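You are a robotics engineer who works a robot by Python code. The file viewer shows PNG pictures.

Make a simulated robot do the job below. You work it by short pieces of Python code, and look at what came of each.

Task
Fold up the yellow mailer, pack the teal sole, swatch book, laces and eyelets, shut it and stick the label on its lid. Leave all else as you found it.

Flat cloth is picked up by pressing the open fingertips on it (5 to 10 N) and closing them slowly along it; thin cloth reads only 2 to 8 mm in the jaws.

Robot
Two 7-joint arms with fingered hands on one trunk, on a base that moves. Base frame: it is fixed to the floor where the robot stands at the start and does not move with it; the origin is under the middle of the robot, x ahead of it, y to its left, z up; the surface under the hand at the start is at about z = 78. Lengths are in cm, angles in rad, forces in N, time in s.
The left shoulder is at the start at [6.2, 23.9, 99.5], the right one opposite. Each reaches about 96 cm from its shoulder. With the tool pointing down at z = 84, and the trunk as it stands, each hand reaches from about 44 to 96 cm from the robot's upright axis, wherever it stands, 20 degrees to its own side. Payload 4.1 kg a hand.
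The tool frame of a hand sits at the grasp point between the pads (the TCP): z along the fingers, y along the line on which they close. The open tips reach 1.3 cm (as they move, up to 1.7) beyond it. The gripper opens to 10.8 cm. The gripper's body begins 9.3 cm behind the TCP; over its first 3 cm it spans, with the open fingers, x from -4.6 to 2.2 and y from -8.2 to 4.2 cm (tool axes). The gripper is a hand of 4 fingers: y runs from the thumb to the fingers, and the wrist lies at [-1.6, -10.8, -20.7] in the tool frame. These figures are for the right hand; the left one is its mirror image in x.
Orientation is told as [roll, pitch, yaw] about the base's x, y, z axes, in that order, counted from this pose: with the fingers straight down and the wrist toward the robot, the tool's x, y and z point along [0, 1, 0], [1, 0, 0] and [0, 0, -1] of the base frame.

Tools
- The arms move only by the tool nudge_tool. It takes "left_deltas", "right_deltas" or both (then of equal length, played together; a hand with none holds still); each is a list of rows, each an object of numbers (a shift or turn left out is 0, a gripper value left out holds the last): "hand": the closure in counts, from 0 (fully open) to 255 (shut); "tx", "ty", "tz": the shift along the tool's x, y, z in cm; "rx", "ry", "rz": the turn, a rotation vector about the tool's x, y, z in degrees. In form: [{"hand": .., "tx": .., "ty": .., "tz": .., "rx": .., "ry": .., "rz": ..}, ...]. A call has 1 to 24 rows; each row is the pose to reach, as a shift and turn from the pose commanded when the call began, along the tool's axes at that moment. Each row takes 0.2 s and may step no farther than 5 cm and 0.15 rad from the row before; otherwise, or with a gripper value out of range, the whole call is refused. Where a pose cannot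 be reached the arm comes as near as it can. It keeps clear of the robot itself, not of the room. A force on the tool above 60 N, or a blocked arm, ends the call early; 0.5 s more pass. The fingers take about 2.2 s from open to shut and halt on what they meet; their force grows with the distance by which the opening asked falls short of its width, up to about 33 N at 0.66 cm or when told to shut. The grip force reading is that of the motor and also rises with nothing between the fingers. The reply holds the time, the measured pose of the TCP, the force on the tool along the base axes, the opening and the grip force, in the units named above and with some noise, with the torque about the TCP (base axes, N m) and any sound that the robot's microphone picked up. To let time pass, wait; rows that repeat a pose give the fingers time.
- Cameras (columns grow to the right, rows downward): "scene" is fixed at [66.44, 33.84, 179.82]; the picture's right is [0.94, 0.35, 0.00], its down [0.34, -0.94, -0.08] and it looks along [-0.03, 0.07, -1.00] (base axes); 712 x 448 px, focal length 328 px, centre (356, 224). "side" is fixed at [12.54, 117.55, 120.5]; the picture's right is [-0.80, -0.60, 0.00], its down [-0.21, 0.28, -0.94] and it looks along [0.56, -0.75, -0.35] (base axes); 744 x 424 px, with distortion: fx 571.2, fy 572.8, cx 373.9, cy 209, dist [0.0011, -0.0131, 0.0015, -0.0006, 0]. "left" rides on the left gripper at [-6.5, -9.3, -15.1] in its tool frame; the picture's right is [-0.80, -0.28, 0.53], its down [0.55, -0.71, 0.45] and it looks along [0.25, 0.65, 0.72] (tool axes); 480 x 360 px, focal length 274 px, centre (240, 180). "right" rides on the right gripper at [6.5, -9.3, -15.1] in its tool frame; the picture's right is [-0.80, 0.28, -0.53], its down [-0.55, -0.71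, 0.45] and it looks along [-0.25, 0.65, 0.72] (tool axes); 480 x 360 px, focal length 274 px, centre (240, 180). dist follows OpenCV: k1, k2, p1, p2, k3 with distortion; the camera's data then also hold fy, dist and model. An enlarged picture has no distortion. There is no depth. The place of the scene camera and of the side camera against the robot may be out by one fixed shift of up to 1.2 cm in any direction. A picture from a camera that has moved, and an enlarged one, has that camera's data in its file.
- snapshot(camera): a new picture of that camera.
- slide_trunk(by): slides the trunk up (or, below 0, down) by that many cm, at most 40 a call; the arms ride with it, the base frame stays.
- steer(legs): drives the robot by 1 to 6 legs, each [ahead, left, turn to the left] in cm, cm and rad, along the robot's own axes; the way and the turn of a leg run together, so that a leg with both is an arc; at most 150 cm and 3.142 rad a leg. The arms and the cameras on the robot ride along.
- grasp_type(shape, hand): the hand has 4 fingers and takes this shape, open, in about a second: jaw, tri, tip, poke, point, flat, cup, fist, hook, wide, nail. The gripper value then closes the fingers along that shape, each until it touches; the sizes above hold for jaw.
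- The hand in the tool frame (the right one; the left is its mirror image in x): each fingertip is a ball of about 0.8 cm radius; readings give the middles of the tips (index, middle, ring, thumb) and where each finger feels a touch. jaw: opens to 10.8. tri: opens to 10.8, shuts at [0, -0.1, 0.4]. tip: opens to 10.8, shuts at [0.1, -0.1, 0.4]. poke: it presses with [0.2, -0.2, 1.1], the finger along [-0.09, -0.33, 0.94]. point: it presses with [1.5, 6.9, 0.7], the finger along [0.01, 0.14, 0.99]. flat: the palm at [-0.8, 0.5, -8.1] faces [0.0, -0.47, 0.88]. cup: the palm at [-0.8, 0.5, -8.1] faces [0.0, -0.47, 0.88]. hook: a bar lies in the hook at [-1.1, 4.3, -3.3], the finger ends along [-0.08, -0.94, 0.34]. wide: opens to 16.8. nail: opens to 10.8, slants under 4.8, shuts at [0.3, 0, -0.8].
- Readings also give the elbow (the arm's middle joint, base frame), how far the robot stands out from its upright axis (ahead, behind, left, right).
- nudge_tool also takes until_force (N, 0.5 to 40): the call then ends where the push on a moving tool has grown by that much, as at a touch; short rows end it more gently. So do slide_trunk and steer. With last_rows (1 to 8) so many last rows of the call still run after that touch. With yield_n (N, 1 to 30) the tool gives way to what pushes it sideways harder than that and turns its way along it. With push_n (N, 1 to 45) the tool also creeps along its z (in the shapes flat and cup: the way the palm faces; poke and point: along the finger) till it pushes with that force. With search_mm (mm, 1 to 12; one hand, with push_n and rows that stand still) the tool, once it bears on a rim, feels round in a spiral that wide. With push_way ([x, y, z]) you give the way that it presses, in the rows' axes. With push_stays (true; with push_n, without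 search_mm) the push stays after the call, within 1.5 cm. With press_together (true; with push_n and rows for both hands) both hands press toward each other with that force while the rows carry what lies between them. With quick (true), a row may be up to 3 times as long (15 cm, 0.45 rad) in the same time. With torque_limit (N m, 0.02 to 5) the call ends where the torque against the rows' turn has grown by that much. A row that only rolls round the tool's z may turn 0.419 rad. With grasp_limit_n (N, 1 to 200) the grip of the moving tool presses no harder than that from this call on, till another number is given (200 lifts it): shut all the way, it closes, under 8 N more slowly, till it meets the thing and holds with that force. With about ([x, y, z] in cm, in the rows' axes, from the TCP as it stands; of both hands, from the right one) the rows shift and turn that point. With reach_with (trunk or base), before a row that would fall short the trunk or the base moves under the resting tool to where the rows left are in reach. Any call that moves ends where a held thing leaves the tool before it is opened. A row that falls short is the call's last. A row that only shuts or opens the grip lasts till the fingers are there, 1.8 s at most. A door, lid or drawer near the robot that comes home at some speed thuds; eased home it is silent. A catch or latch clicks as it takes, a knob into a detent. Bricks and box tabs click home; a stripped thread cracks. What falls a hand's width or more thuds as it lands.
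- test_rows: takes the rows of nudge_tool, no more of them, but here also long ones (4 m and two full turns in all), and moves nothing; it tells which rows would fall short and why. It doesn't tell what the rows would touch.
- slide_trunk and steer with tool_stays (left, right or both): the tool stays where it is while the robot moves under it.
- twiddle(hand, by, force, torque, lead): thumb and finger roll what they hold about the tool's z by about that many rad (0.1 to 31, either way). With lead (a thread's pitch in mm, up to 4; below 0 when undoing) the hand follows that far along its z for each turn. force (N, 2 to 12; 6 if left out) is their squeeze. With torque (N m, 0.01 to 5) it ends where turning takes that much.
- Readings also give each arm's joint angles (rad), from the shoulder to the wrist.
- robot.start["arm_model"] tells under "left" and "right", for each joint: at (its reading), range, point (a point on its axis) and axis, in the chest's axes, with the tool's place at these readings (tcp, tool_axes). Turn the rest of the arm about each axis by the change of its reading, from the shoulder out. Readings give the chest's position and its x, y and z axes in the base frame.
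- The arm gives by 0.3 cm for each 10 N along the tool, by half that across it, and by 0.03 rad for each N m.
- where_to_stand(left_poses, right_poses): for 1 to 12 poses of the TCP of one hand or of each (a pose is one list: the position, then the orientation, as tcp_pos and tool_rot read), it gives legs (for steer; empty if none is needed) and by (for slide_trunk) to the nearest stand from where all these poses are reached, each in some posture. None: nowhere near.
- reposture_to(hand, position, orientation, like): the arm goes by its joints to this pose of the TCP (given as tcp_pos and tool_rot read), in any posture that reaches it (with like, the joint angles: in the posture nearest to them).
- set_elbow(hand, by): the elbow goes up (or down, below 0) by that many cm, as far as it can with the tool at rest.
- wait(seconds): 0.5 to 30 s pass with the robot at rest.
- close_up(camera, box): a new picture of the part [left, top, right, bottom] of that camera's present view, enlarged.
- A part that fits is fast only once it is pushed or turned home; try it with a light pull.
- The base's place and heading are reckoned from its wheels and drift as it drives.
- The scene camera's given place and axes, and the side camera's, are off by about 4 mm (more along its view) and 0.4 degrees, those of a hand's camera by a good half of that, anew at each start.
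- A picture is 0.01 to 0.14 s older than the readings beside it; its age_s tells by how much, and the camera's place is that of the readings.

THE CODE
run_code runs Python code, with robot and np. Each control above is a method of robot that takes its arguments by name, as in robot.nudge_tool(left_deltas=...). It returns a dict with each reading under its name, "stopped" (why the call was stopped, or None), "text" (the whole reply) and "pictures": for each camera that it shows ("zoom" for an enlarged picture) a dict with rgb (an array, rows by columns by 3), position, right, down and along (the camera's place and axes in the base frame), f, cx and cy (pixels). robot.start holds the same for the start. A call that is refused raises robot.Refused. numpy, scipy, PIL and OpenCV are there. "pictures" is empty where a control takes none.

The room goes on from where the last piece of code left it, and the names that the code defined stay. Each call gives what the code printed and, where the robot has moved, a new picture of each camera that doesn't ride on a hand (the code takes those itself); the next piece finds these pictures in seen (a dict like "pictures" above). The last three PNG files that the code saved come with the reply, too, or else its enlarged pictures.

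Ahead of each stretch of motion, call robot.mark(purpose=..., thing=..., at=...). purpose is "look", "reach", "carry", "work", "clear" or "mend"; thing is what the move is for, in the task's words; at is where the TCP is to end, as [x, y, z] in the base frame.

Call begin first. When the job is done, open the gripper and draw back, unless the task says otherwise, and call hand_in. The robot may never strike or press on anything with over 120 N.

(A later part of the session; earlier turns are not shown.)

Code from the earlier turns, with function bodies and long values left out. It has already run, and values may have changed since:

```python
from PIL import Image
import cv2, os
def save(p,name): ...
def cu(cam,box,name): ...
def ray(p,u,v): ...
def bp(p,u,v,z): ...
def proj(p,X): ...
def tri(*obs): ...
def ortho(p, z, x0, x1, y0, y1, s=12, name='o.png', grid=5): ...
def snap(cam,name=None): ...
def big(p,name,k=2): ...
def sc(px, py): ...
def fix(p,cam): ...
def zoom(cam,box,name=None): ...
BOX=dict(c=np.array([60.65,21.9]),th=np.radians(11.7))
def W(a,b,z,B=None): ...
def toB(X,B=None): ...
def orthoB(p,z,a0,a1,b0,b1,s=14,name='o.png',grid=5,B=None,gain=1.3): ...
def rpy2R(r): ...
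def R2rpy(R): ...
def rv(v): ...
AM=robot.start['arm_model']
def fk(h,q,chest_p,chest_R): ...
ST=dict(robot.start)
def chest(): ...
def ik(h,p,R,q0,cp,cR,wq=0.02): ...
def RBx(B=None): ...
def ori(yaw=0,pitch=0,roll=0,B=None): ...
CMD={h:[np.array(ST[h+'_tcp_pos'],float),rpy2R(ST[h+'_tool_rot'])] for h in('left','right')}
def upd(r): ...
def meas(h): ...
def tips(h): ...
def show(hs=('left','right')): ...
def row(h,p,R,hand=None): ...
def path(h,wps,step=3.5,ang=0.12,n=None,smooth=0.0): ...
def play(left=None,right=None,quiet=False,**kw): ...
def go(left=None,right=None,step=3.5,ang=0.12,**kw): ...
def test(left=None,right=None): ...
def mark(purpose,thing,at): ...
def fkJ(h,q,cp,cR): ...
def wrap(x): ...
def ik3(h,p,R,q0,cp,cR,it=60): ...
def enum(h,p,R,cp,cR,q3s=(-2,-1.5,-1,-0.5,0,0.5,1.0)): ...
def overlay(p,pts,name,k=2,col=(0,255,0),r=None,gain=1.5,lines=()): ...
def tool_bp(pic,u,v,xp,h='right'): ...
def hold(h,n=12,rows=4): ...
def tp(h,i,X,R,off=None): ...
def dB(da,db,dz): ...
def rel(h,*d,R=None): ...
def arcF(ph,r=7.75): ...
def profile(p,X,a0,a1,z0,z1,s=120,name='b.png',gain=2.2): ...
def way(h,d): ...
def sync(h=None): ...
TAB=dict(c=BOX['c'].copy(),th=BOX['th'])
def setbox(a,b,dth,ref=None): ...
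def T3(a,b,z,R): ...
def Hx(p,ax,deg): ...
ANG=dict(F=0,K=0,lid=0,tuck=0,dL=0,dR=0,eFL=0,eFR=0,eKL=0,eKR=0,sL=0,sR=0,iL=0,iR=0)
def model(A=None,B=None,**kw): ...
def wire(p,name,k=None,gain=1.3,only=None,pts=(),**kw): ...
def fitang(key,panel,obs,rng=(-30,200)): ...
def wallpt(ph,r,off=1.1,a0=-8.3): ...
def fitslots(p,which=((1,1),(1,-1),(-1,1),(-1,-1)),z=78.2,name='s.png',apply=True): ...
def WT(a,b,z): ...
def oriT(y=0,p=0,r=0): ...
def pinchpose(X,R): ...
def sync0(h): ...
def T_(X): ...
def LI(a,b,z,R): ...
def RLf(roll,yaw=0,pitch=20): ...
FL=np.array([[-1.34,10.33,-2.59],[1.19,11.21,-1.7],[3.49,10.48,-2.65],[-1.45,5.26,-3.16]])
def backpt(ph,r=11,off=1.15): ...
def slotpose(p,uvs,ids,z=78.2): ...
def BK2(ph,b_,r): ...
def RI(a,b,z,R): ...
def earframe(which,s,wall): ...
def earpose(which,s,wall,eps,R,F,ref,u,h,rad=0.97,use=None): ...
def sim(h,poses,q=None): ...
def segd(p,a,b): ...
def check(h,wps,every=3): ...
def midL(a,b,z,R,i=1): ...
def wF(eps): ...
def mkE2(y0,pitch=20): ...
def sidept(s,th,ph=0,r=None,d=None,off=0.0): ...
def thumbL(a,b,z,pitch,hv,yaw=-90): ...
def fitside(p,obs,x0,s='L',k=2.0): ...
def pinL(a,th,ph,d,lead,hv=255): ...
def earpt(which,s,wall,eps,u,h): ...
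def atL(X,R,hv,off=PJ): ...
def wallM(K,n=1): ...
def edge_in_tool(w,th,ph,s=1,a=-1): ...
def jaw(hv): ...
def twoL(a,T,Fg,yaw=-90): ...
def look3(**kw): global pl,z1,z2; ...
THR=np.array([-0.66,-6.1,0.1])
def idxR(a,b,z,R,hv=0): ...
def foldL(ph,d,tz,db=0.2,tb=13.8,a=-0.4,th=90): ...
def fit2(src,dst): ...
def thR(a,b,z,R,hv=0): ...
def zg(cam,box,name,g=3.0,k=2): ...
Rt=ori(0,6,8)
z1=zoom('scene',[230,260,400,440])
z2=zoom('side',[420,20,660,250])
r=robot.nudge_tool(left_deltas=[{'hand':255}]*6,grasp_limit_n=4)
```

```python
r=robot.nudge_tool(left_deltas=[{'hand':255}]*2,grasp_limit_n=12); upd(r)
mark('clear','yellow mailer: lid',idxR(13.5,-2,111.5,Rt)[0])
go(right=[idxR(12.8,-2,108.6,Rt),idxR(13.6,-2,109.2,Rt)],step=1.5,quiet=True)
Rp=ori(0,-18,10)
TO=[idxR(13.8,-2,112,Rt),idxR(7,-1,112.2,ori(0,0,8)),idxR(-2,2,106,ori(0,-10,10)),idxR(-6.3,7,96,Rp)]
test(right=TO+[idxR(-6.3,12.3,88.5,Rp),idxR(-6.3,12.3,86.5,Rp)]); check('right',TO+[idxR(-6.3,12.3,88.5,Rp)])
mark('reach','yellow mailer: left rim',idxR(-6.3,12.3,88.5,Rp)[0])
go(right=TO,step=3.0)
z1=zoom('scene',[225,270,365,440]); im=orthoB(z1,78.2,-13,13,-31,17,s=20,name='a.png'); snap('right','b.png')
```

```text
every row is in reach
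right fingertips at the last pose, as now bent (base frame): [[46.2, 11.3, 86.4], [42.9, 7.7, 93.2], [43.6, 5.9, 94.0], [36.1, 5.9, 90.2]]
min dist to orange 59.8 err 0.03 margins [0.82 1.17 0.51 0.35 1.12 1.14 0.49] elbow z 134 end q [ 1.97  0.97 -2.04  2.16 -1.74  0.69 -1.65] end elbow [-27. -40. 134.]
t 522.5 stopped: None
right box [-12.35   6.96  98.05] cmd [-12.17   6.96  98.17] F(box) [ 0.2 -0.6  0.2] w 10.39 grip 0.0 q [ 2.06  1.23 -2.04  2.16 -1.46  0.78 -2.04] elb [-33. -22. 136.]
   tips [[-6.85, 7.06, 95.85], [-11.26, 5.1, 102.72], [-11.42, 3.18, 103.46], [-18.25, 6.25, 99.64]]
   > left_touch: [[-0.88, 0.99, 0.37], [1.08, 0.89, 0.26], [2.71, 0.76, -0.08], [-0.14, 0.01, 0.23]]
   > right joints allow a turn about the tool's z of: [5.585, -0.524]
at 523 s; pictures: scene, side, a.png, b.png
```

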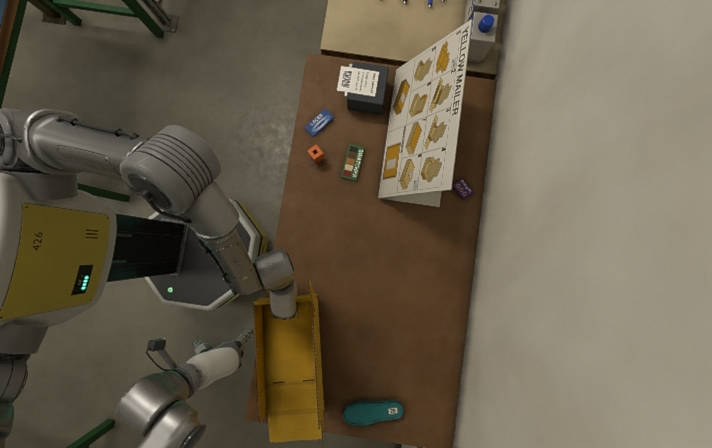

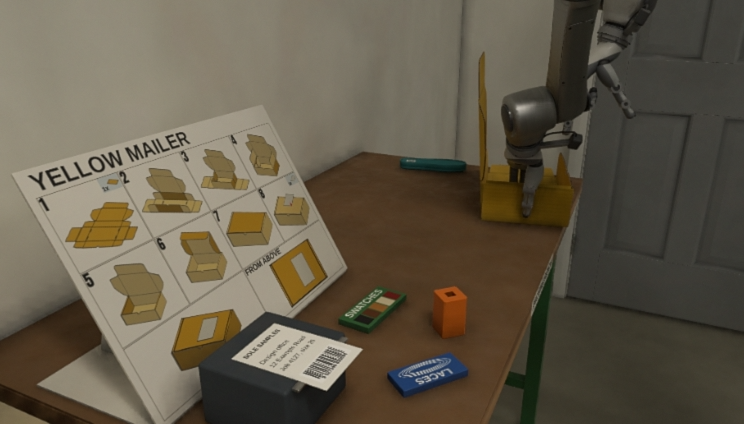

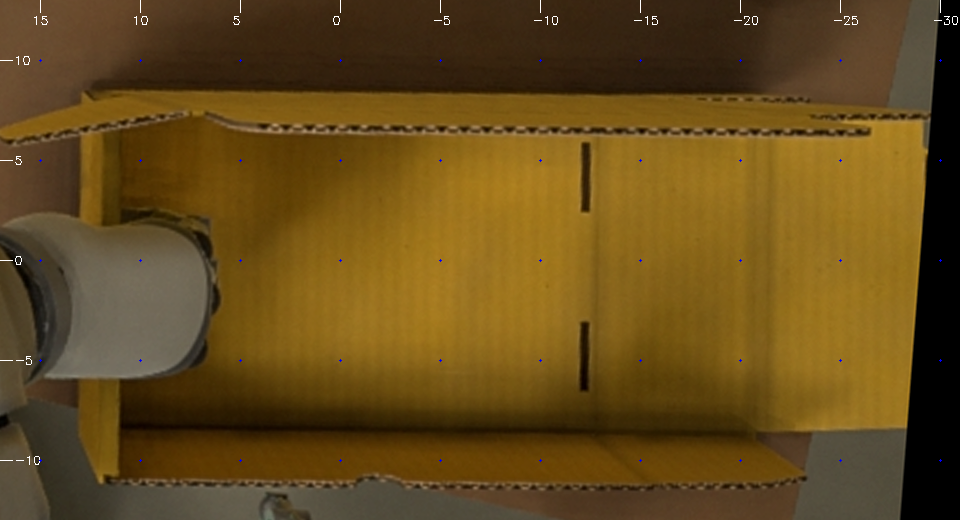

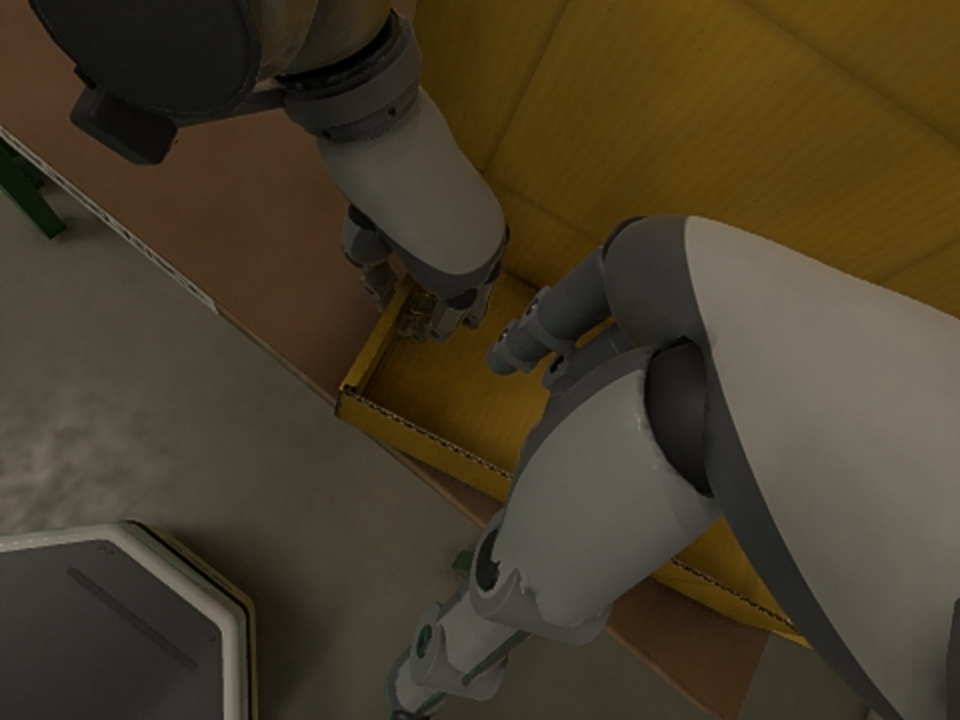

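```python
fit2([(4.48,-12.22),(-4.48,-12.22),(8.6,13.0),(-8.55,13.0)],[(4.15,-12.3),(-4.8,-12.22),(8.35,12.95),(-8.75,13.05)])
IXR=np.array(ST['right_fingertips'][0]); print(IXR)
Rp=ori(0,-18,8); sync0('right')
go(right=[idxR(-5.7,11,91.5,Rp),idxR(-5.7,12.35,87.9,Rp)],step=2.0)
pr=snap('right'); X=tips('right')[0]
rim=[W(np.array([-8.2,8.2]),np.array([b,b]),np.array([86.1,86.1])) for b in (12.0,13.0)]
overlay(pr,[X,X+[0,0,-1.8]],'a.png',lines=rim)
pl=snap('left'); overlay(pl,[X,X+[0,0,-1.8]],'b.png',lines=rim)
z1=zoom('scene',[235,285,300,326]); overlay(z1,[X,X+[0,0,-1.8]],'c.png',k=1.4,lines=rim)
```

```text
res [[-0.0, 0.04], [-0.01, 0.0], [0.03, -0.01], [-0.02, -0.03]]
BOX in table frame [ -7.21 -18.02] 12.6
[0.03 5.92 0.4 ]
t 524.0 stopped: None
right box [-11.24  12.19  90.02] cmd [-11.21  12.26  90.1 ] F(box) [0.  0.  1.1] w 10.39 grip 0.0 q [ 1.97  0.93 -2.05  2.14 -1.76  0.7  -1.64] elb [-23. -16. 135.]
   tips [[-5.74, 12.3, 87.81], [-10.12, 10.51, 94.75], [-10.25, 8.62, 95.55], [-17.13, 11.45, 91.64]]
   > left_touch: [[-0.99, 0.99, 0.47], [0.98, 0.95, 0.27], [2.71, 0.89, -0.12], [-0.13, -0.01, 0.29]]
   > right joints allow a turn about the tool's z of: [0.698, -0.698]
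at 524 s; pictures: scene, side, a.png, b.png, c.png
```

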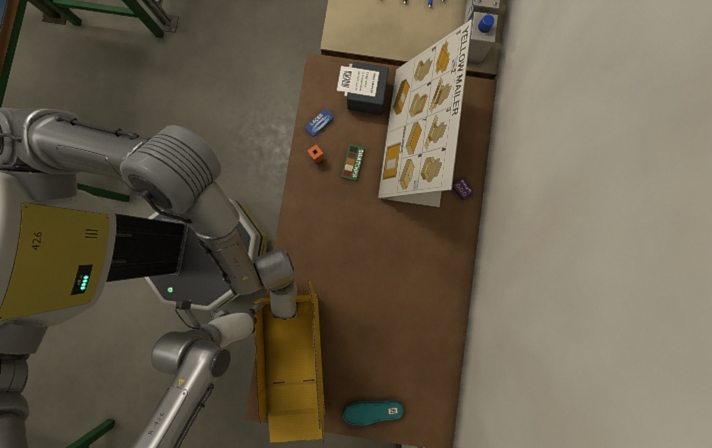

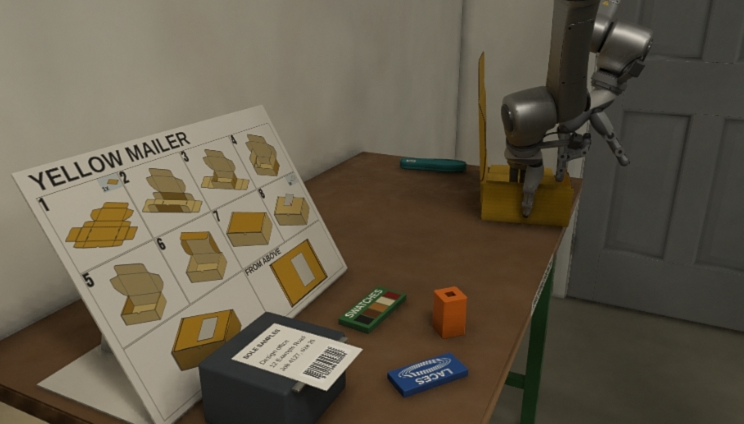

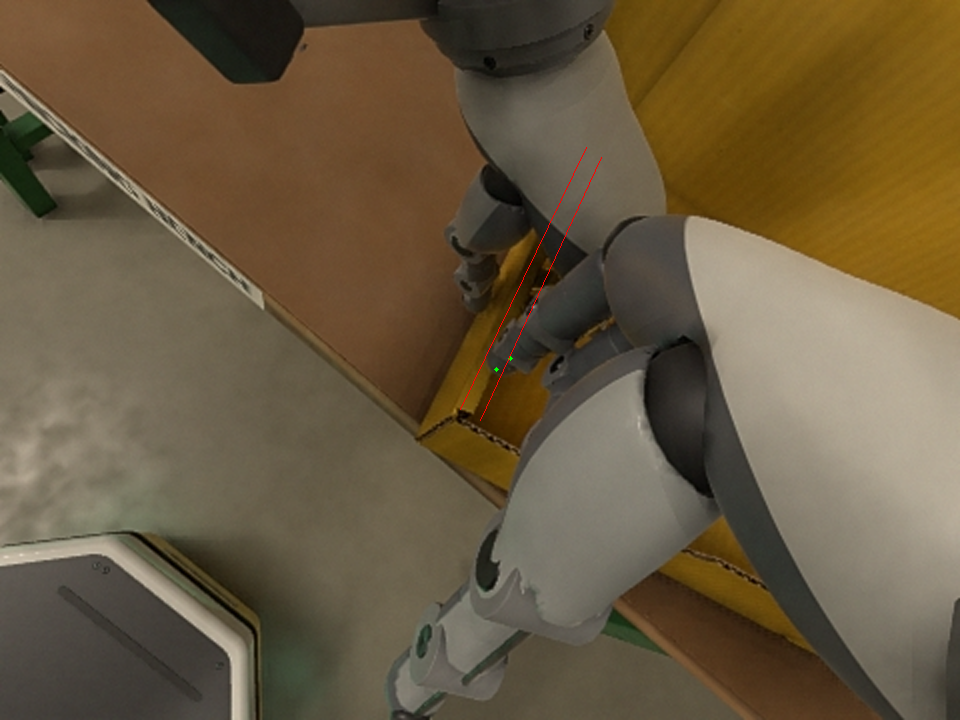

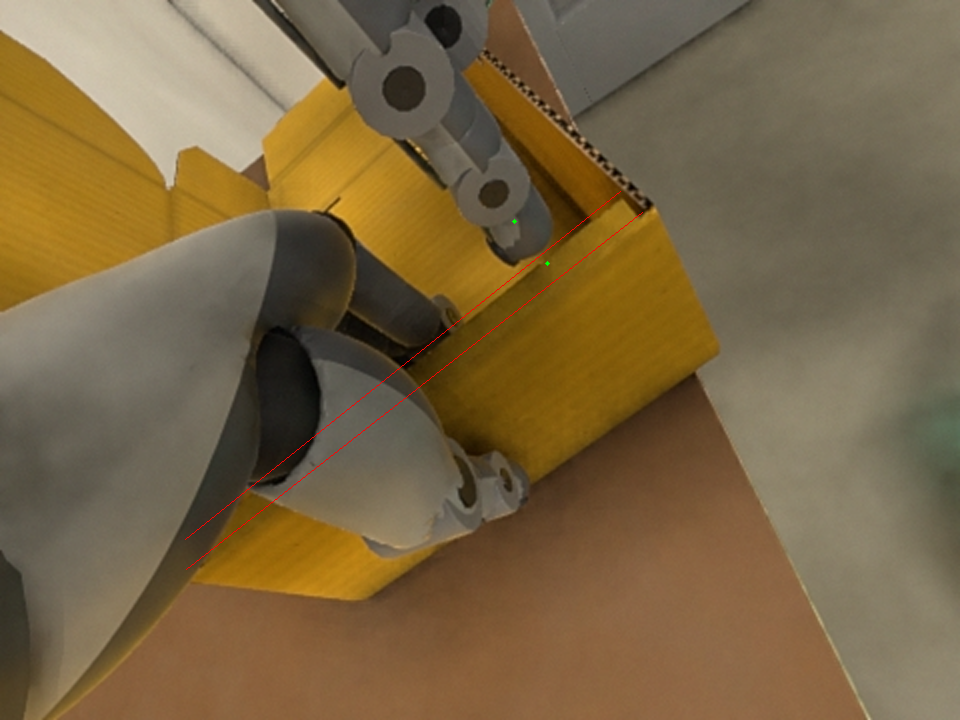

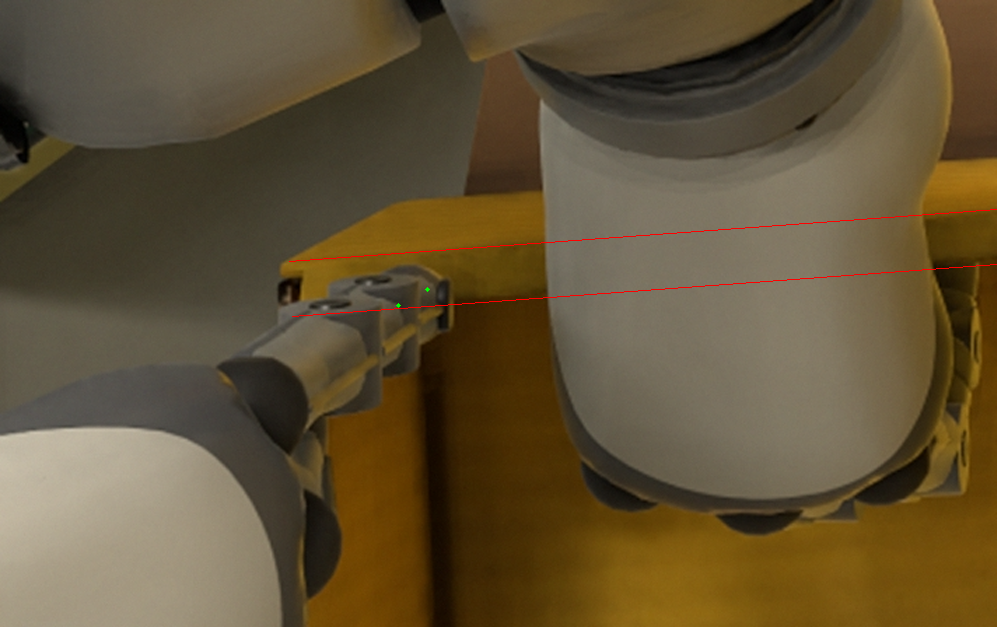

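```python
r=robot.nudge_tool(left_deltas=[{'hand':255}],grasp_limit_n=7); upd(r)
p0,R0=CMD['right']
mark('work','yellow mailer: press left rim down',p0+dB(0,0,-1.3))
P=[(p0+dB(0,0.03,-min(0.3*i,0.8)),R0,0) for i in range(1,11)]
r=play(right=P,push_n=24,push_way=way('right',(0,0,-1))); show(['left'])
zg('side',[470,155,594,226],'b.png',g=1.8,k=1.3); snap('left','a.png')
```

```text
t 527.2 stopped: None
right box [-11.13  12.33  88.69] cmd [-11.09  12.4   88.01] F(box) [-9.  -1.4 21.9] w 10.36 grip 0.1 q [ 1.94  0.92 -2.04  2.16 -1.88  0.72 -1.54] elb [-22. -16. 134.]
   tips [[-5.31, 12.46, 86.7], [-10.21, 10.66, 93.47], [-10.38, 8.77, 94.27], [-17.08, 11.62, 90.06]]
   > left_mean force: [1.74, 1.09, 0.22]
   > left_touch: [[-0.87, 1.03, 0.47], [0.82, 0.96, 0.25], [2.7, 0.78, 0.05], [-0.07, 0.01, 0.29]]
   > right_mean force: [-5.96, -5.09, 22.89]
   > right_touch: [[-0.03, 6.79, 0.69], -, -, -]
   > right joints allow a turn about the tool's z of: [0.524, -0.349]
   > heard: click, click
t 527.2 stopped: None
left box [ 0.02 13.21 80.94] cmd [-0.01 13.12 81.1 ] F(box) [ 2.2 -0.2  0.2] w 0.84 grip 7.0 q [ 2.    0.36 -2.28  1.83  2.45  0.05 -0.47] elb [ -6.  39. 131.]
   tips [[-0.97, 11.64, 80.44], [0.95, 11.62, 80.62], [2.56, 11.58, 80.99], [-0.04, 13.85, 80.65]]
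   > left_mean force: [1.74, 1.09, 0.22]
   > left_touch: [[-0.87, 1.03, 0.47], [0.82, 0.96, 0.25], [2.7, 0.78, 0.05], [-0.07, 0.01, 0.29]]
   > right_mean force: [-5.96, -5.09, 22.89]
   > right_touch: [[-0.03, 6.79, 0.69], -, -, -]
   > right joints allow a turn about the tool's z of: [0.524, -0.349]
   > heard: click, click
at 527 s; pictures: scene, side, b.png, a.png
```

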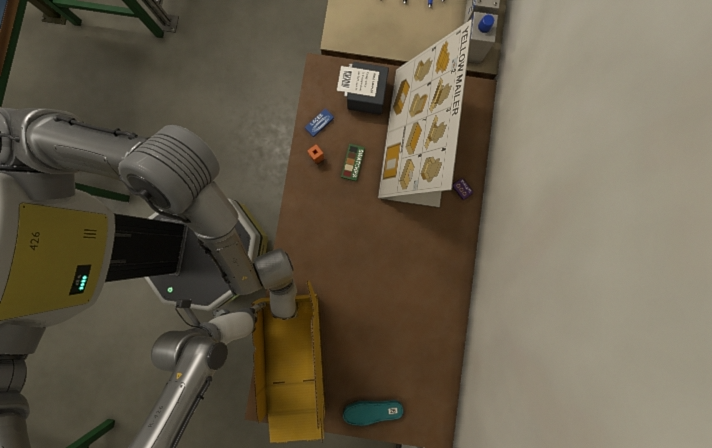

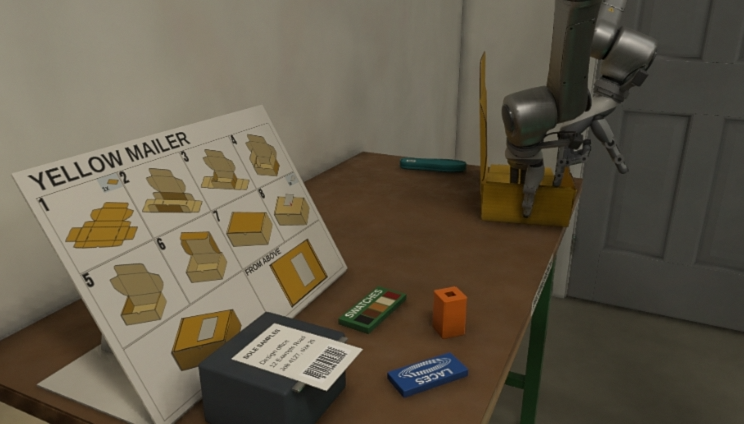

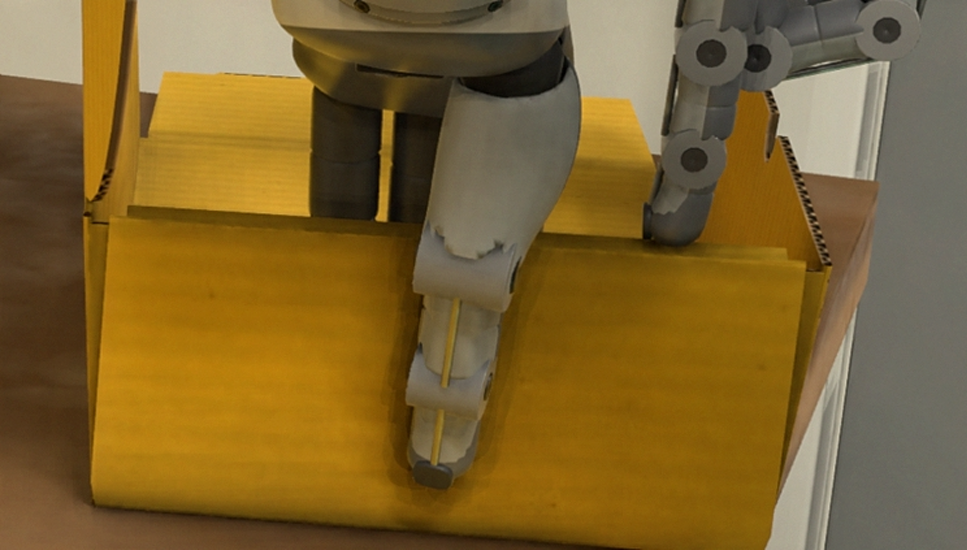

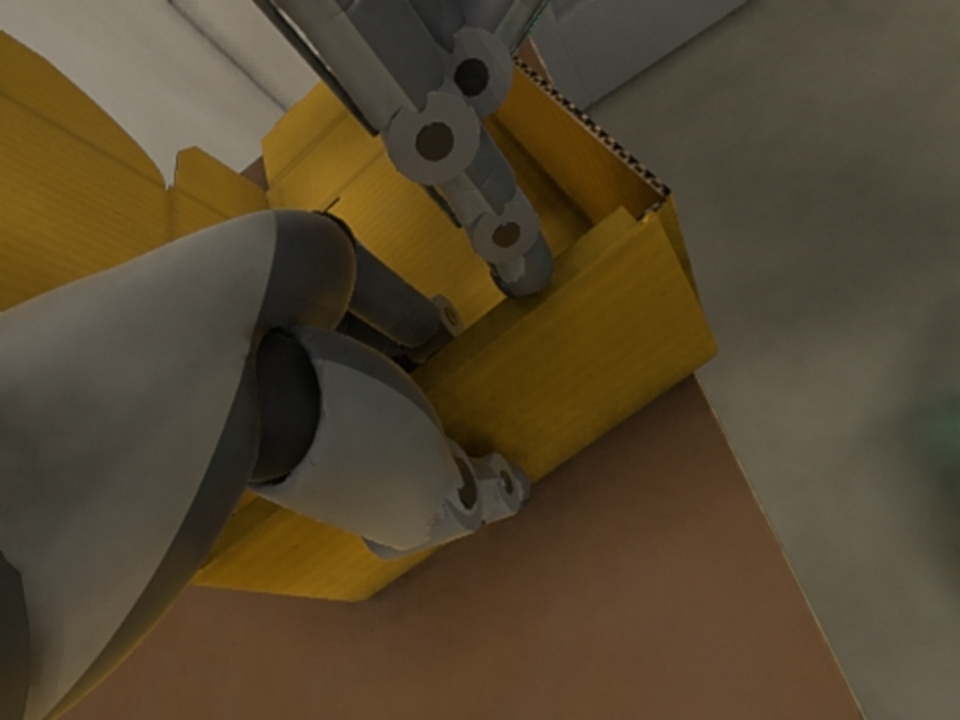

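```python
ANG.update(K=86,F=86,sL=90,iL=180,eKL=90,eFL=90,lid=1,dL=10)
def frameT(a,b,deg): return dict(c=WT(a,b,0)[:2],th=TAB['th']+np.radians(deg))
def carryB(pose,B0,B1):
    p,R=pose[0],pose[1]; X=toB(p,B0); return (W(*X,B1),RBx(B1)@RBx(B0).T@R)
B0=dict(BOX); print(BOX,np.round(T_(np.r_[BOX['c'],0]),2))
sync0('left'); L0=CMD['left']
DR=[carryB(L0,B0,frameT(-7.2+0.0*u,-18+20.0*u,12.6-22.6*u)) for u in (0.25,0.5,0.75,1.0)]
test(left=DR); check('left',DR)
BN=frameT(-7.2,2,-10)
def mirR(R,B=None): Bm=RBx(B); return Bm@np.diag([1,-1,1.])@Bm.T@R@np.diag([-1,1,1.])
FR=FL*np.array([-1,1,1])
BOX.update(BN)
def RRf(yaw,pitch=20,roll=0): return mirR(RLf(roll,yaw,pitch))
def mkE3(pitch=20):
    E=[]
    for eps,yaw,ref,u,h in [(-12,0,0,6.2,4.2),(10,0,0,6.2,4.2),(30,0,0,6.2,4.2),(50,0,0,6.2,4.2),(70,0,1,5.2,3.9),(90,2,1,5.0,3.9),(110,7,1,5.6,3.9),(128,12,2,4.8,4.2),(145,16,2,5.2,4.2),(158,19,2,5.5,4.2),(167,20,2,5.6,4.2)]:
        E.append(earpose('K',-1,86,eps,RRf(yaw,pitch),FR,ref,u,h))
    return E
E3=mkE3()
for e in E3: print(np.round(toB(e[0]+FR@e[1].T),1).tolist())
cp,cR=chest()
for e in (E3[0],E3[5],E3[-1]):
    q,err,m=ik('right',e[0],e[1],np.array([1.4,0.8,-1.9,1.7,2.0,0.4,-0.5]),cp,cR); print(np.round(q,2),round(err,2),round(m,2))
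BOX.update(B0)
```

```text
{'c': array([57.24398023,  2.79446316]), 'th': np.float64(0.42412593554900413)} [ -7.21 -18.02   0.  ]
every row is in reach
left fingertips at the last pose, as now bent (base frame): [[51.9, 34.0, 80.5], [53.8, 34.0, 80.6], [55.5, 34.0, 81.0], [52.8, 36.2, 80.7]]
min dist to orange 23.9 err 0.0 margins [1.02 0.84 0.32 0.68 0.47 1.24 1.79] elbow z 120 end q [ 1.52  0.91 -1.75  1.64  2.31 -0.77 -1.22] end elbow [-24.  43. 120.]
[[12.0, -18.1, 82.1], [14.5, -17.0, 81.5], [16.8, -18.0, 82.2], [11.9, -23.1, 80.9]]
[[8.6, -18.7, 82.3], [11.2, -17.6, 81.8], [13.5, -18.6, 82.4], [8.5, -23.7, 81.1]]
[[6.5, -18.3, 82.4], [9.0, -17.2, 81.9], [11.3, -18.2, 82.6], [6.4, -23.3, 81.2]]
[[4.6, -17.2, 82.6], [7.2, -16.0, 82.0], [9.5, -17.1, 82.7], [4.5, -22.1, 81.4]]
[[1.6, -16.3, 82.8], [4.2, -15.1, 82.3], [6.5, -16.2, 83.0], [1.5, -21.2, 81.6]]
[[1.2, -14.5, 82.9], [3.7, -13.4, 82.3], [6.0, -14.5, 83.0], [0.9, -19.4, 81.7]]
[[0.5, -12.3, 82.9], [3.1, -11.4, 82.4], [5.3, -12.7, 83.0], [-0.2, -17.2, 81.7]]
[[-0.4, -9.4, 82.5], [2.3, -8.8, 82.0], [4.4, -10.3, 82.6], [-1.5, -14.2, 81.3]]
[[0.3, -7.5, 82.4], [3.0, -7.1, 81.9], [5.0, -8.7, 82.6], [-1.2, -12.3, 81.2]]
[[1.2, -6.3, 82.4], [3.9, -6.0, 81.9], [5.8, -7.7, 82.5], [-0.5, -10.9, 81.2]]
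[[2.0, -5.7, 82.3], [4.7, -5.5, 81.8], [6.5, -7.2, 82.4], [0.2, -10.3, 81.1]]
[ 1.37  0.94 -2.34  1.19  0.57  0.94  0.73] 0.01 0.23
[ 1.47  1.11 -2.35  1.79  0.79  0.55  0.38] 0.01 0.22
[ 1.54  0.98 -2.16  2.05  2.32  0.38 -0.78] 0.01 0.41
at 527 s; pictures: scene, side
```

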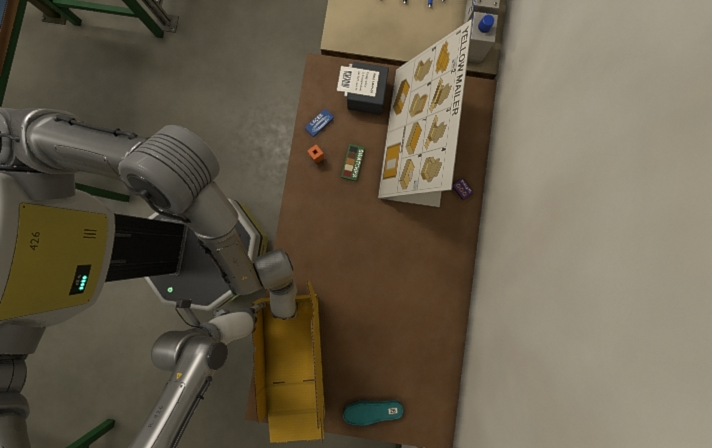

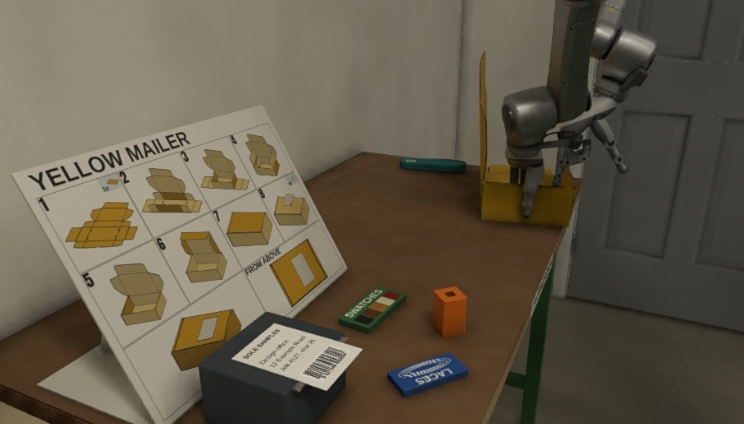

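```python
print('FL',FL,'FR',FR,'IXR',IXR,'THR',THR)
print('DR',[(T_(w[0]).tolist(),w[2:] ) for w in DR])
print('BN',BN,'BOX',BOX)
print(ST.keys())
```

```text
FL [[-1.34 10.33 -2.59]
 [ 1.19 11.21 -1.7 ]
 [ 3.49 10.48 -2.65]
 [-1.45  5.26 -3.16]] FR [[ 1.34 10.33 -2.59]
 [-1.19 11.21 -1.7 ]
 [-3.49 10.48 -2.65]
 [ 1.45  5.26 -3.16]] IXR [0.03 5.92 0.4 ] THR [-0.66 -6.1   0.1 ]
DR [([-8.78, 0.11, 80.94], ()), ([-7.48, 5.2, 80.94], ()), ([-6.18, 10.17, 80.94], ()), ([-4.88, 15.0, 80.94], ())]
BN {'c': array([53.19402117, 22.39837709]), 'th': np.float64(0.029670597283903588)} BOX {'c': array([57.24398023,  2.79446316]), 'th': np.float64(0.42412593554900413)}
dict_keys(['stopped', 'text', 'time_s', 'left_tcp_pos', 'left_tool_rot', 'left_contact_force', 'left_torque', 'left_gripper_width', 'left_finger_force', 'left_shape', 'left_fingertips', 'left_joint angles', 'left_elbow', 'right_tcp_pos', 'right_tool_rot', 'right_contact_force', 'right_torque', 'right_gripper_width', 'right_finger_force', 'right_shape', 'right_fingertips', 'right_joint angles', 'right_elbow', 'trunk travel left (down, up)', 'robot x, y, heading', 'stands out', 'chest position', 'chest axes', 'pictures', 'arm_model', "left joints allow a turn about the tool's z of", "right joints allow a turn about the tool's z of", 'left_touch', 'stopped in row 4 (left hand)', 'left_mean force', 'left_still pressing with', 'right_mean force', 'right_touch', 'stopped in row 3 (right hand)', 'stopped in row 4 (right hand)', 'stopped in row 5 (right hand)', 'stopped in row 7 (right hand)', 'right_still pressing with', 'stopped in row 8 (left hand)', 'stopped in row 7 (left hand)', 'stopped in row 12 (left hand)', 'stopped in row 6 (left hand)', 'stopped in row 13 (left hand)', 'stopped in row 5 (left hand)', 'stopped in row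 1 (right hand)', 'heard'])
at 527 s; pictures: none, as the robot has not moved
```

```python
ps=snap('scene'); pd=snap('side')
wire(ps,'a.png',k=2,gain=1.2)
Image.fromarray(cv2.resize(np.asarray(pd['rgb']).astype(np.uint8),None,fx=2,fy=2,interpolation=cv2.INTER_CUBIC)).save('b.png')
pz=zoom('scene',[230,180,440,400]); orthoB(pz,78.2,-30,25,-45,35,s=13,name='c.png',B=TAB)
show()
```

```text
t 527.2 stopped: None
left box [ 0.02 13.21 80.94] cmd [ 0.02 13.21 80.94] F(box) [ 2.2 -0.2  0.2] w 0.84 grip 7.0 q [ 2.    0.36 -2.28  1.83  2.45  0.05 -0.47] elb [ -6.  39. 131.]
   tips [[-0.97, 11.64, 80.44], [0.95, 11.62, 80.62], [2.56, 11.58, 80.99], [-0.04, 13.85, 80.65]]
right box [-11.13  12.33  88.69] cmd [-11.09  12.4   88.01] F(box) [-9.  -1.4 21.9] w 10.36 grip 0.1 q [ 1.94  0.92 -2.04  2.16 -1.88  0.72 -1.54] elb [-22. -16. 134.]
   tips [[-5.31, 12.46, 86.7], [-10.21, 10.66, 93.47], [-10.38, 8.77, 94.27], [-17.08, 11.62, 90.06]]
   > left_mean force: [1.74, 1.09, 0.22]
   > left_touch: [[-0.87, 1.03, 0.47], [0.82, 0.96, 0.25], [2.7, 0.78, 0.05], [-0.07, 0.01, 0.29]]
   > right_mean force: [-5.96, -5.09, 22.89]
   > right_touch: [[-0.03, 6.79, 0.69], -, -, -]
   > right joints allow a turn about the tool's z of: [0.524, -0.349]
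   > heard: click, click
at 527 s; pictures: a.png, b.png, c.png
```

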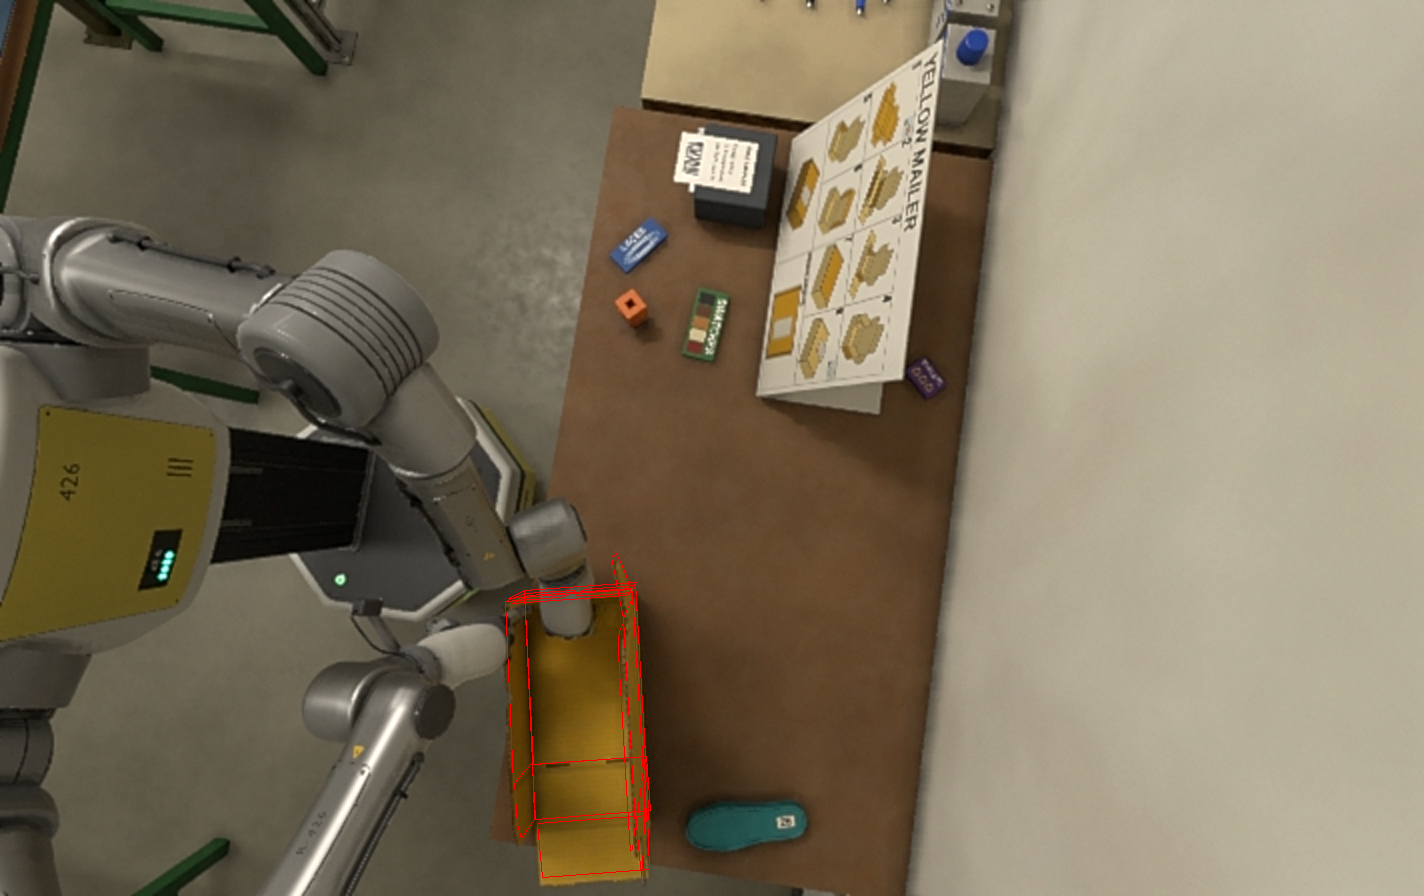

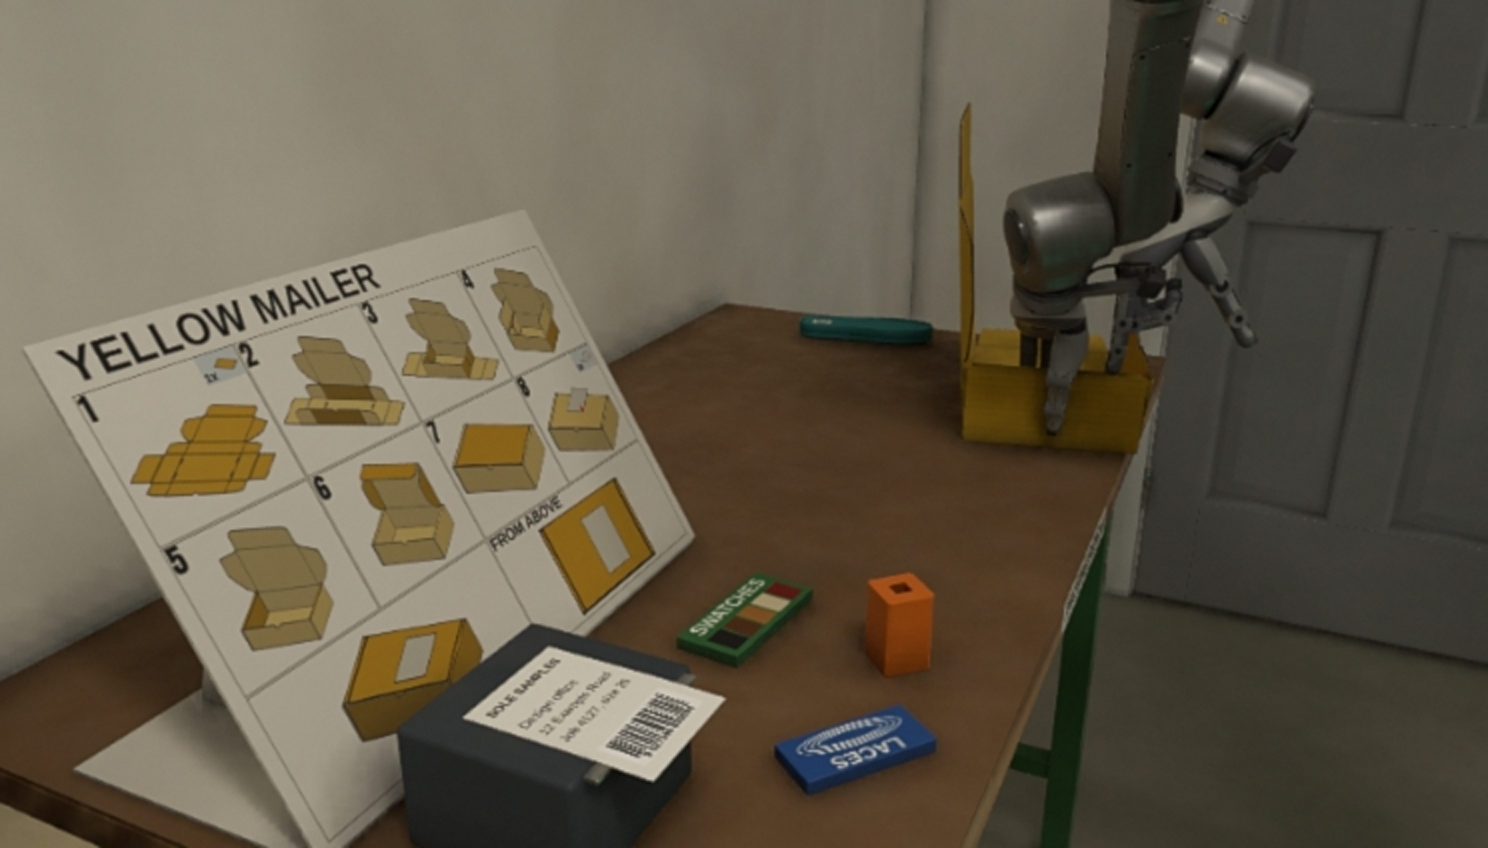

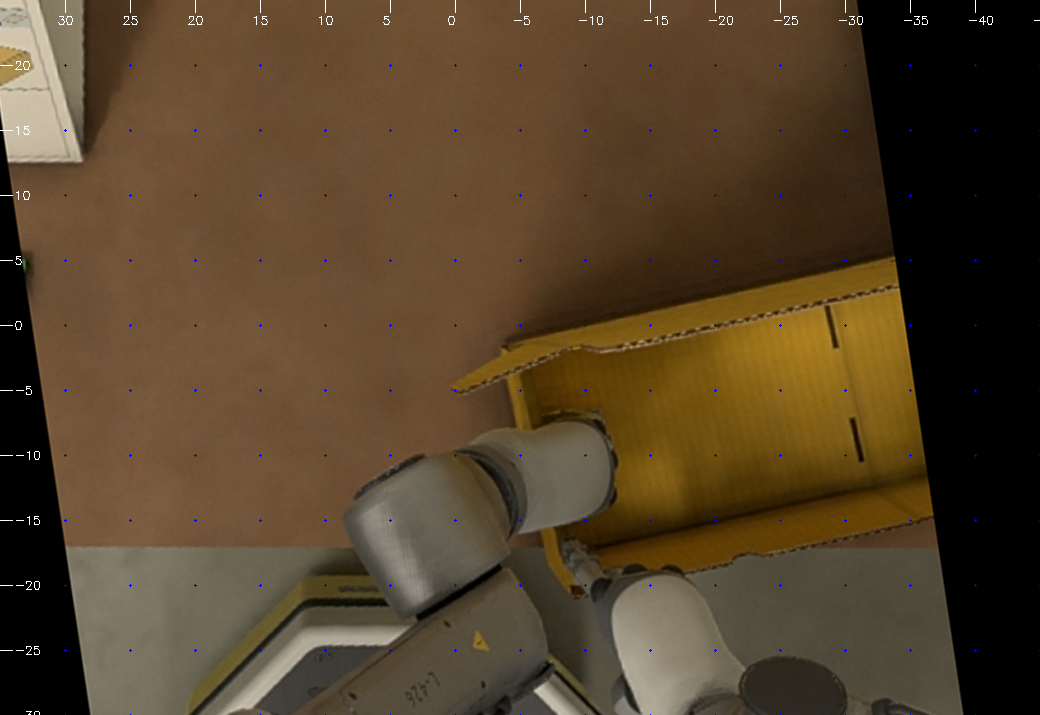

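```python
B0=dict(BOX)
def jawR(hv):
    t,f=jaw(hv); return t*np.array([-1,1,1]),f*np.array([-1,1,1])
def finR(a,b,z,pitch,hv,yaw=90):
    R=ori(yaw,pitch); return (W(a,b,z)-R@jawR(hv)[1],R,hv)
def thumbR(a,b,z,pitch,hv,yaw=90):
    R=ori(yaw,pitch); return (W(a,b,z)-R@jawR(hv)[0],R,hv)
def mkE4(pitch=20,y0=0):
    E=[]
    for eps,yaw,ref,u,h in [(-12,y0,2,6.3,4.4),(10,y0,2,6.3,4.4),(30,y0,2,6.2,4.4),(50,y0,2,6.2,4.3),(70,y0,1,5.0,4.1),(90,min(y0,0),1,5.0,4.0),(110,min(y0,-2),1,5.8,4.0),(128,-5,0,5.0,4.0),(145,-9,0,5.3,4.0),(158,-13,0,5.6,4.0),(167,-15,0,5.7,4.0)]:
        E.append(earpose('F',-1,86,eps,RRf(yaw,pitch),FR,ref,u,h))
    return E
def chain(h,poses,q0):
    cp,cR=chest(); q=np.array(q0,float); out=[]
    for w in poses:
        q,e,m=ik(h,w[0],w[1],q,cp,cR); q,e,m=ik(h,w[0],w[1],q,cp,cR); out.append((np.round(q,2),round(e,2),round(m,2),np.round(T_(fk(h,q,cp,cR)[2][3]))))
    return out
print(AM['right']['range'])
for cand in [(-9.5,2,-10),(-9.5,7,-10)]:
    BOX.update(frameT(*cand)); print('---',cand)
    E3=mkE3(); E4=mkE4()
    J=[finR(-7.3,-27.5,76.5,45,100),finR(-6,-24,86,40,100),finR(-3,-13.8,91,20,130),finR(-2,-7.2,86,5,130),finR(-2,-11,81,-10,255)]
    seq=[E3[0],E3[5],E3[-1],E4[0],E4[5],E4[-1]]+J
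    for w,o in zip(seq,chain('right',seq,[1.4,0.9,-2.2,1.6,1.0,0.6,0.3])): print(T_(w[0]),*o)
    Ls=[carryB(CMD['left'],B0,BOX),(W(0,5.3,79.4),ori(-90,0))]
    for w,o in zip(Ls,chain('left',Ls,ST['left_joint angles'])): print('L',T_(w[0]),*o)
BOX.update(B0)
```

```text
[[-1.15192, 2.96706], [-0.40143, 2.56563], [-2.56563, 2.56563], [0.03491, 2.51327], [-2.86234, 2.86234], [-2.00713, 2.00713], [-3.00197, 3.00197]]
--- (-9.5, 2, -10)
[ -1.03 -26.82  76.09] [ 1.25  1.05 -2.08  1.26  0.3   0.85  0.85] 0.0 0.49 [-29. -49. 113.]
[-11.39 -21.35  76.91] [ 1.13  1.24 -1.9   1.77  0.18  0.45  0.84] 0.0 0.67 [-35. -55. 113.]
[-11.8  -12.24  76.37] [ 0.82  1.13 -1.5   2.    0.05 -0.14  1.04] 0.0 0.52 [-36. -54. 105.]
[-28.53 -22.42  76.26] [ 0.64  1.49 -1.58  2.15 -0.15  0.3   0.85] 0.0 0.36 [-47. -61. 112.]
[-18.41 -20.16  77.01] [ 0.9   1.33 -1.67  1.92 -0.15  0.38  1.03] 0.0 0.59 [-40. -58. 111.]
[-15.04 -12.55  76.28] [ 1.09  1.08 -1.77  1.69 -0.24  0.57  1.12] 0.0 0.8 [-31. -51. 109.]
[-22.02 -26.95  73.91] [ 0.5   1.31 -1.47  1.67  0.22  0.95  0.5 ] 0.0 0.84 [-46. -59. 105.]
[-20.17 -23.94  83.7 ] [ 0.65  1.46 -1.43  1.94  0.17  0.73  0.7 ] 0.0 0.57 [-46. -60. 111.]
[-15.44 -14.4   90.22] [ 1.36  1.36 -1.86  2.06 -0.14  0.33  1.32] 0.0 0.46 [-36. -55. 120.]
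[-13.32  -8.16  86.12] [ 1.67  1.04 -2.16  1.94 -0.35  0.19  1.74] 0.0 0.41 [-27. -45. 125.]
[-13.5   -9.19  81.55] [ 1.74  0.86 -2.22  1.78 -0.85  0.32  2.35] 0.0 0.34 [-23. -39. 126.]
L [-7.18 15.   80.94] [ 1.52  0.95 -1.77  1.74  2.26 -0.72 -1.16] 0.0 0.6 [-25.  44. 121.]
L [-8.58  7.22 79.4 ] [ 1.48  0.84 -1.73  1.79  2.11 -0.6  -0.91] 0.0 0.73 [-23.  41. 118.]
--- (-9.5, 7, -10)
[ -1.03 -21.82  76.09] [ 1.29  1.   -2.1   1.35  0.36  0.73  0.83] 0.0 0.47 [-27. -48. 113.]
[-11.39 -16.35  76.91] [ 1.15  1.17 -1.89  1.83  0.25  0.33  0.81] 0.0 0.67 [-33. -53. 113.]
[-11.8   -7.24  76.37] [ 0.85  1.02 -1.51  2.01  0.06 -0.26  1.04] 0.0 0.51 [-34. -51. 103.]
[-28.53 -17.42  76.26] [ 0.71  1.4  -1.63  2.2  -0.19  0.15  0.92] 0.0 0.31 [-44. -59. 110.]
[-18.41 -15.16  77.01] [ 0.96  1.25 -1.71  1.97 -0.14  0.25  1.06] 0.0 0.54 [-37. -56. 110.]
[-15.04  -7.55  76.28] [ 1.14  0.99 -1.81  1.72 -0.2   0.47  1.14] 0.0 0.76 [-29. -48. 109.]
[-22.02 -21.95  73.91] [ 0.49  1.26 -1.43  1.76  0.21  0.81  0.5 ] 0.0 0.75 [-46. -58. 103.]
[-20.17 -18.94  83.7 ] [ 0.65  1.4  -1.41  2.02  0.17  0.58  0.7 ] 0.0 0.5 [-45. -60. 109.]
[-15.44  -9.4   90.22] [ 1.45  1.25 -1.94  2.12  0.06  0.18  1.19] 0.0 0.39 [-32. -53. 121.]
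[-13.32  -3.16  86.12] [ 1.74  0.91 -2.22  2.02  0.17  0.03  1.33] 0.0 0.35 [-24. -41. 126.]
[-13.5   -4.19  81.55] [ 1.91  0.67 -2.42  2.02  0.63 -0.05  1.06] 0.01 0.14 [-22. -31. 130.]
L [-7.18 20.   80.94] [ 1.48  1.03 -1.75  1.73  2.29 -0.78 -1.26] 0.0 0.58 [-27.  47. 120.]
L [-8.58 12.22 79.4 ] [ 1.43  0.94 -1.69  1.8   2.14 -0.66 -1.01] 0.0 0.72 [-25.  44. 118.]
at 527 s; pictures: none, as the robot has not moved
```

```python
BN=frameT(-9.5,2,-10)
BOX.update(BN); E3=mkE3(); pre3=(E3[0][0]+dB(0.5,-7,5),E3[0][1]); BOX.update(B0)
L0=(CMD['left'][0],CMD['left'][1])
DR=[carryB(L0,B0,frameT(-7.21+(-9.5+7.21)*t,-18.02+20.02*t,12.6-22.6*t)) for t in (0.25,0.5,0.75,1)]
up=(CMD['right'][0]+dB(-2,-1,5.5),CMD['right'][1])
Rw=[up,(WT(-22,-22,97),oriT(35,0)),(WT(-12,-33,92),oriT(70,12)),pre3]
test(left=DR,right=Rw)
S=sim('right',path('right',Rw,step=2))
for s in S[::4]: print(np.round(s[0],2),round(s[2],2),T_(s[1][3]))
```

```text
right hand would fall short: row 3, 4 (row 3: joint 7 at its end (1 is at the shoulder); short by 12.7 cm and 0.524 rad; another posture of the arm reaches the last pose; with reach_with the robot looks for a place from which the rows are in reach)
left fingertips at the last pose, as now bent (base frame): [[49.6, 33.5, 80.5], [51.5, 33.6, 80.6], [53.2, 33.6, 81.0], [50.5, 35.7, 80.7]]
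right fingertips at the last pose, as now bent (base frame): [[65.3, -5.9, 82.3], [66.8, -13.8, 85.1], [68.5, -14.4, 85.9], [66.4, -17.5, 78.3]]
[ 1.97  0.93 -2.04  2.17 -1.84  0.72 -1.56] 0.02 [-26.38 -39.1  134.22]
[ 2.08  1.15 -2.09  2.29 -1.82  0.69 -1.8 ] 0.0 [-32.43 -45.22 136.94]
[ 2.17  1.49 -2.26  2.34 -1.82  0.54 -2.36] 0.0 [-42.22 -53.67 135.23]
[ 0.95  1.65 -1.11  2.07 -1.24  0.61 -3.  ] 10.92 [-47.27 -60.2  121.56]
[ 0.42  0.83  0.12  1.6  -1.57  1.61 -3.  ] 21.35 [-41.86 -51.12  93.09]
[ 0.55  0.75  0.05  1.19 -1.57  1.63 -3.  ] 28.85 [-37.1  -47.76  93.13]
[ 0.89  0.66 -0.08  0.33 -1.57  1.65 -3.  ] 40.2 [-28.24 -42.57  98.71]
at 527 s; pictures: scene, side
```

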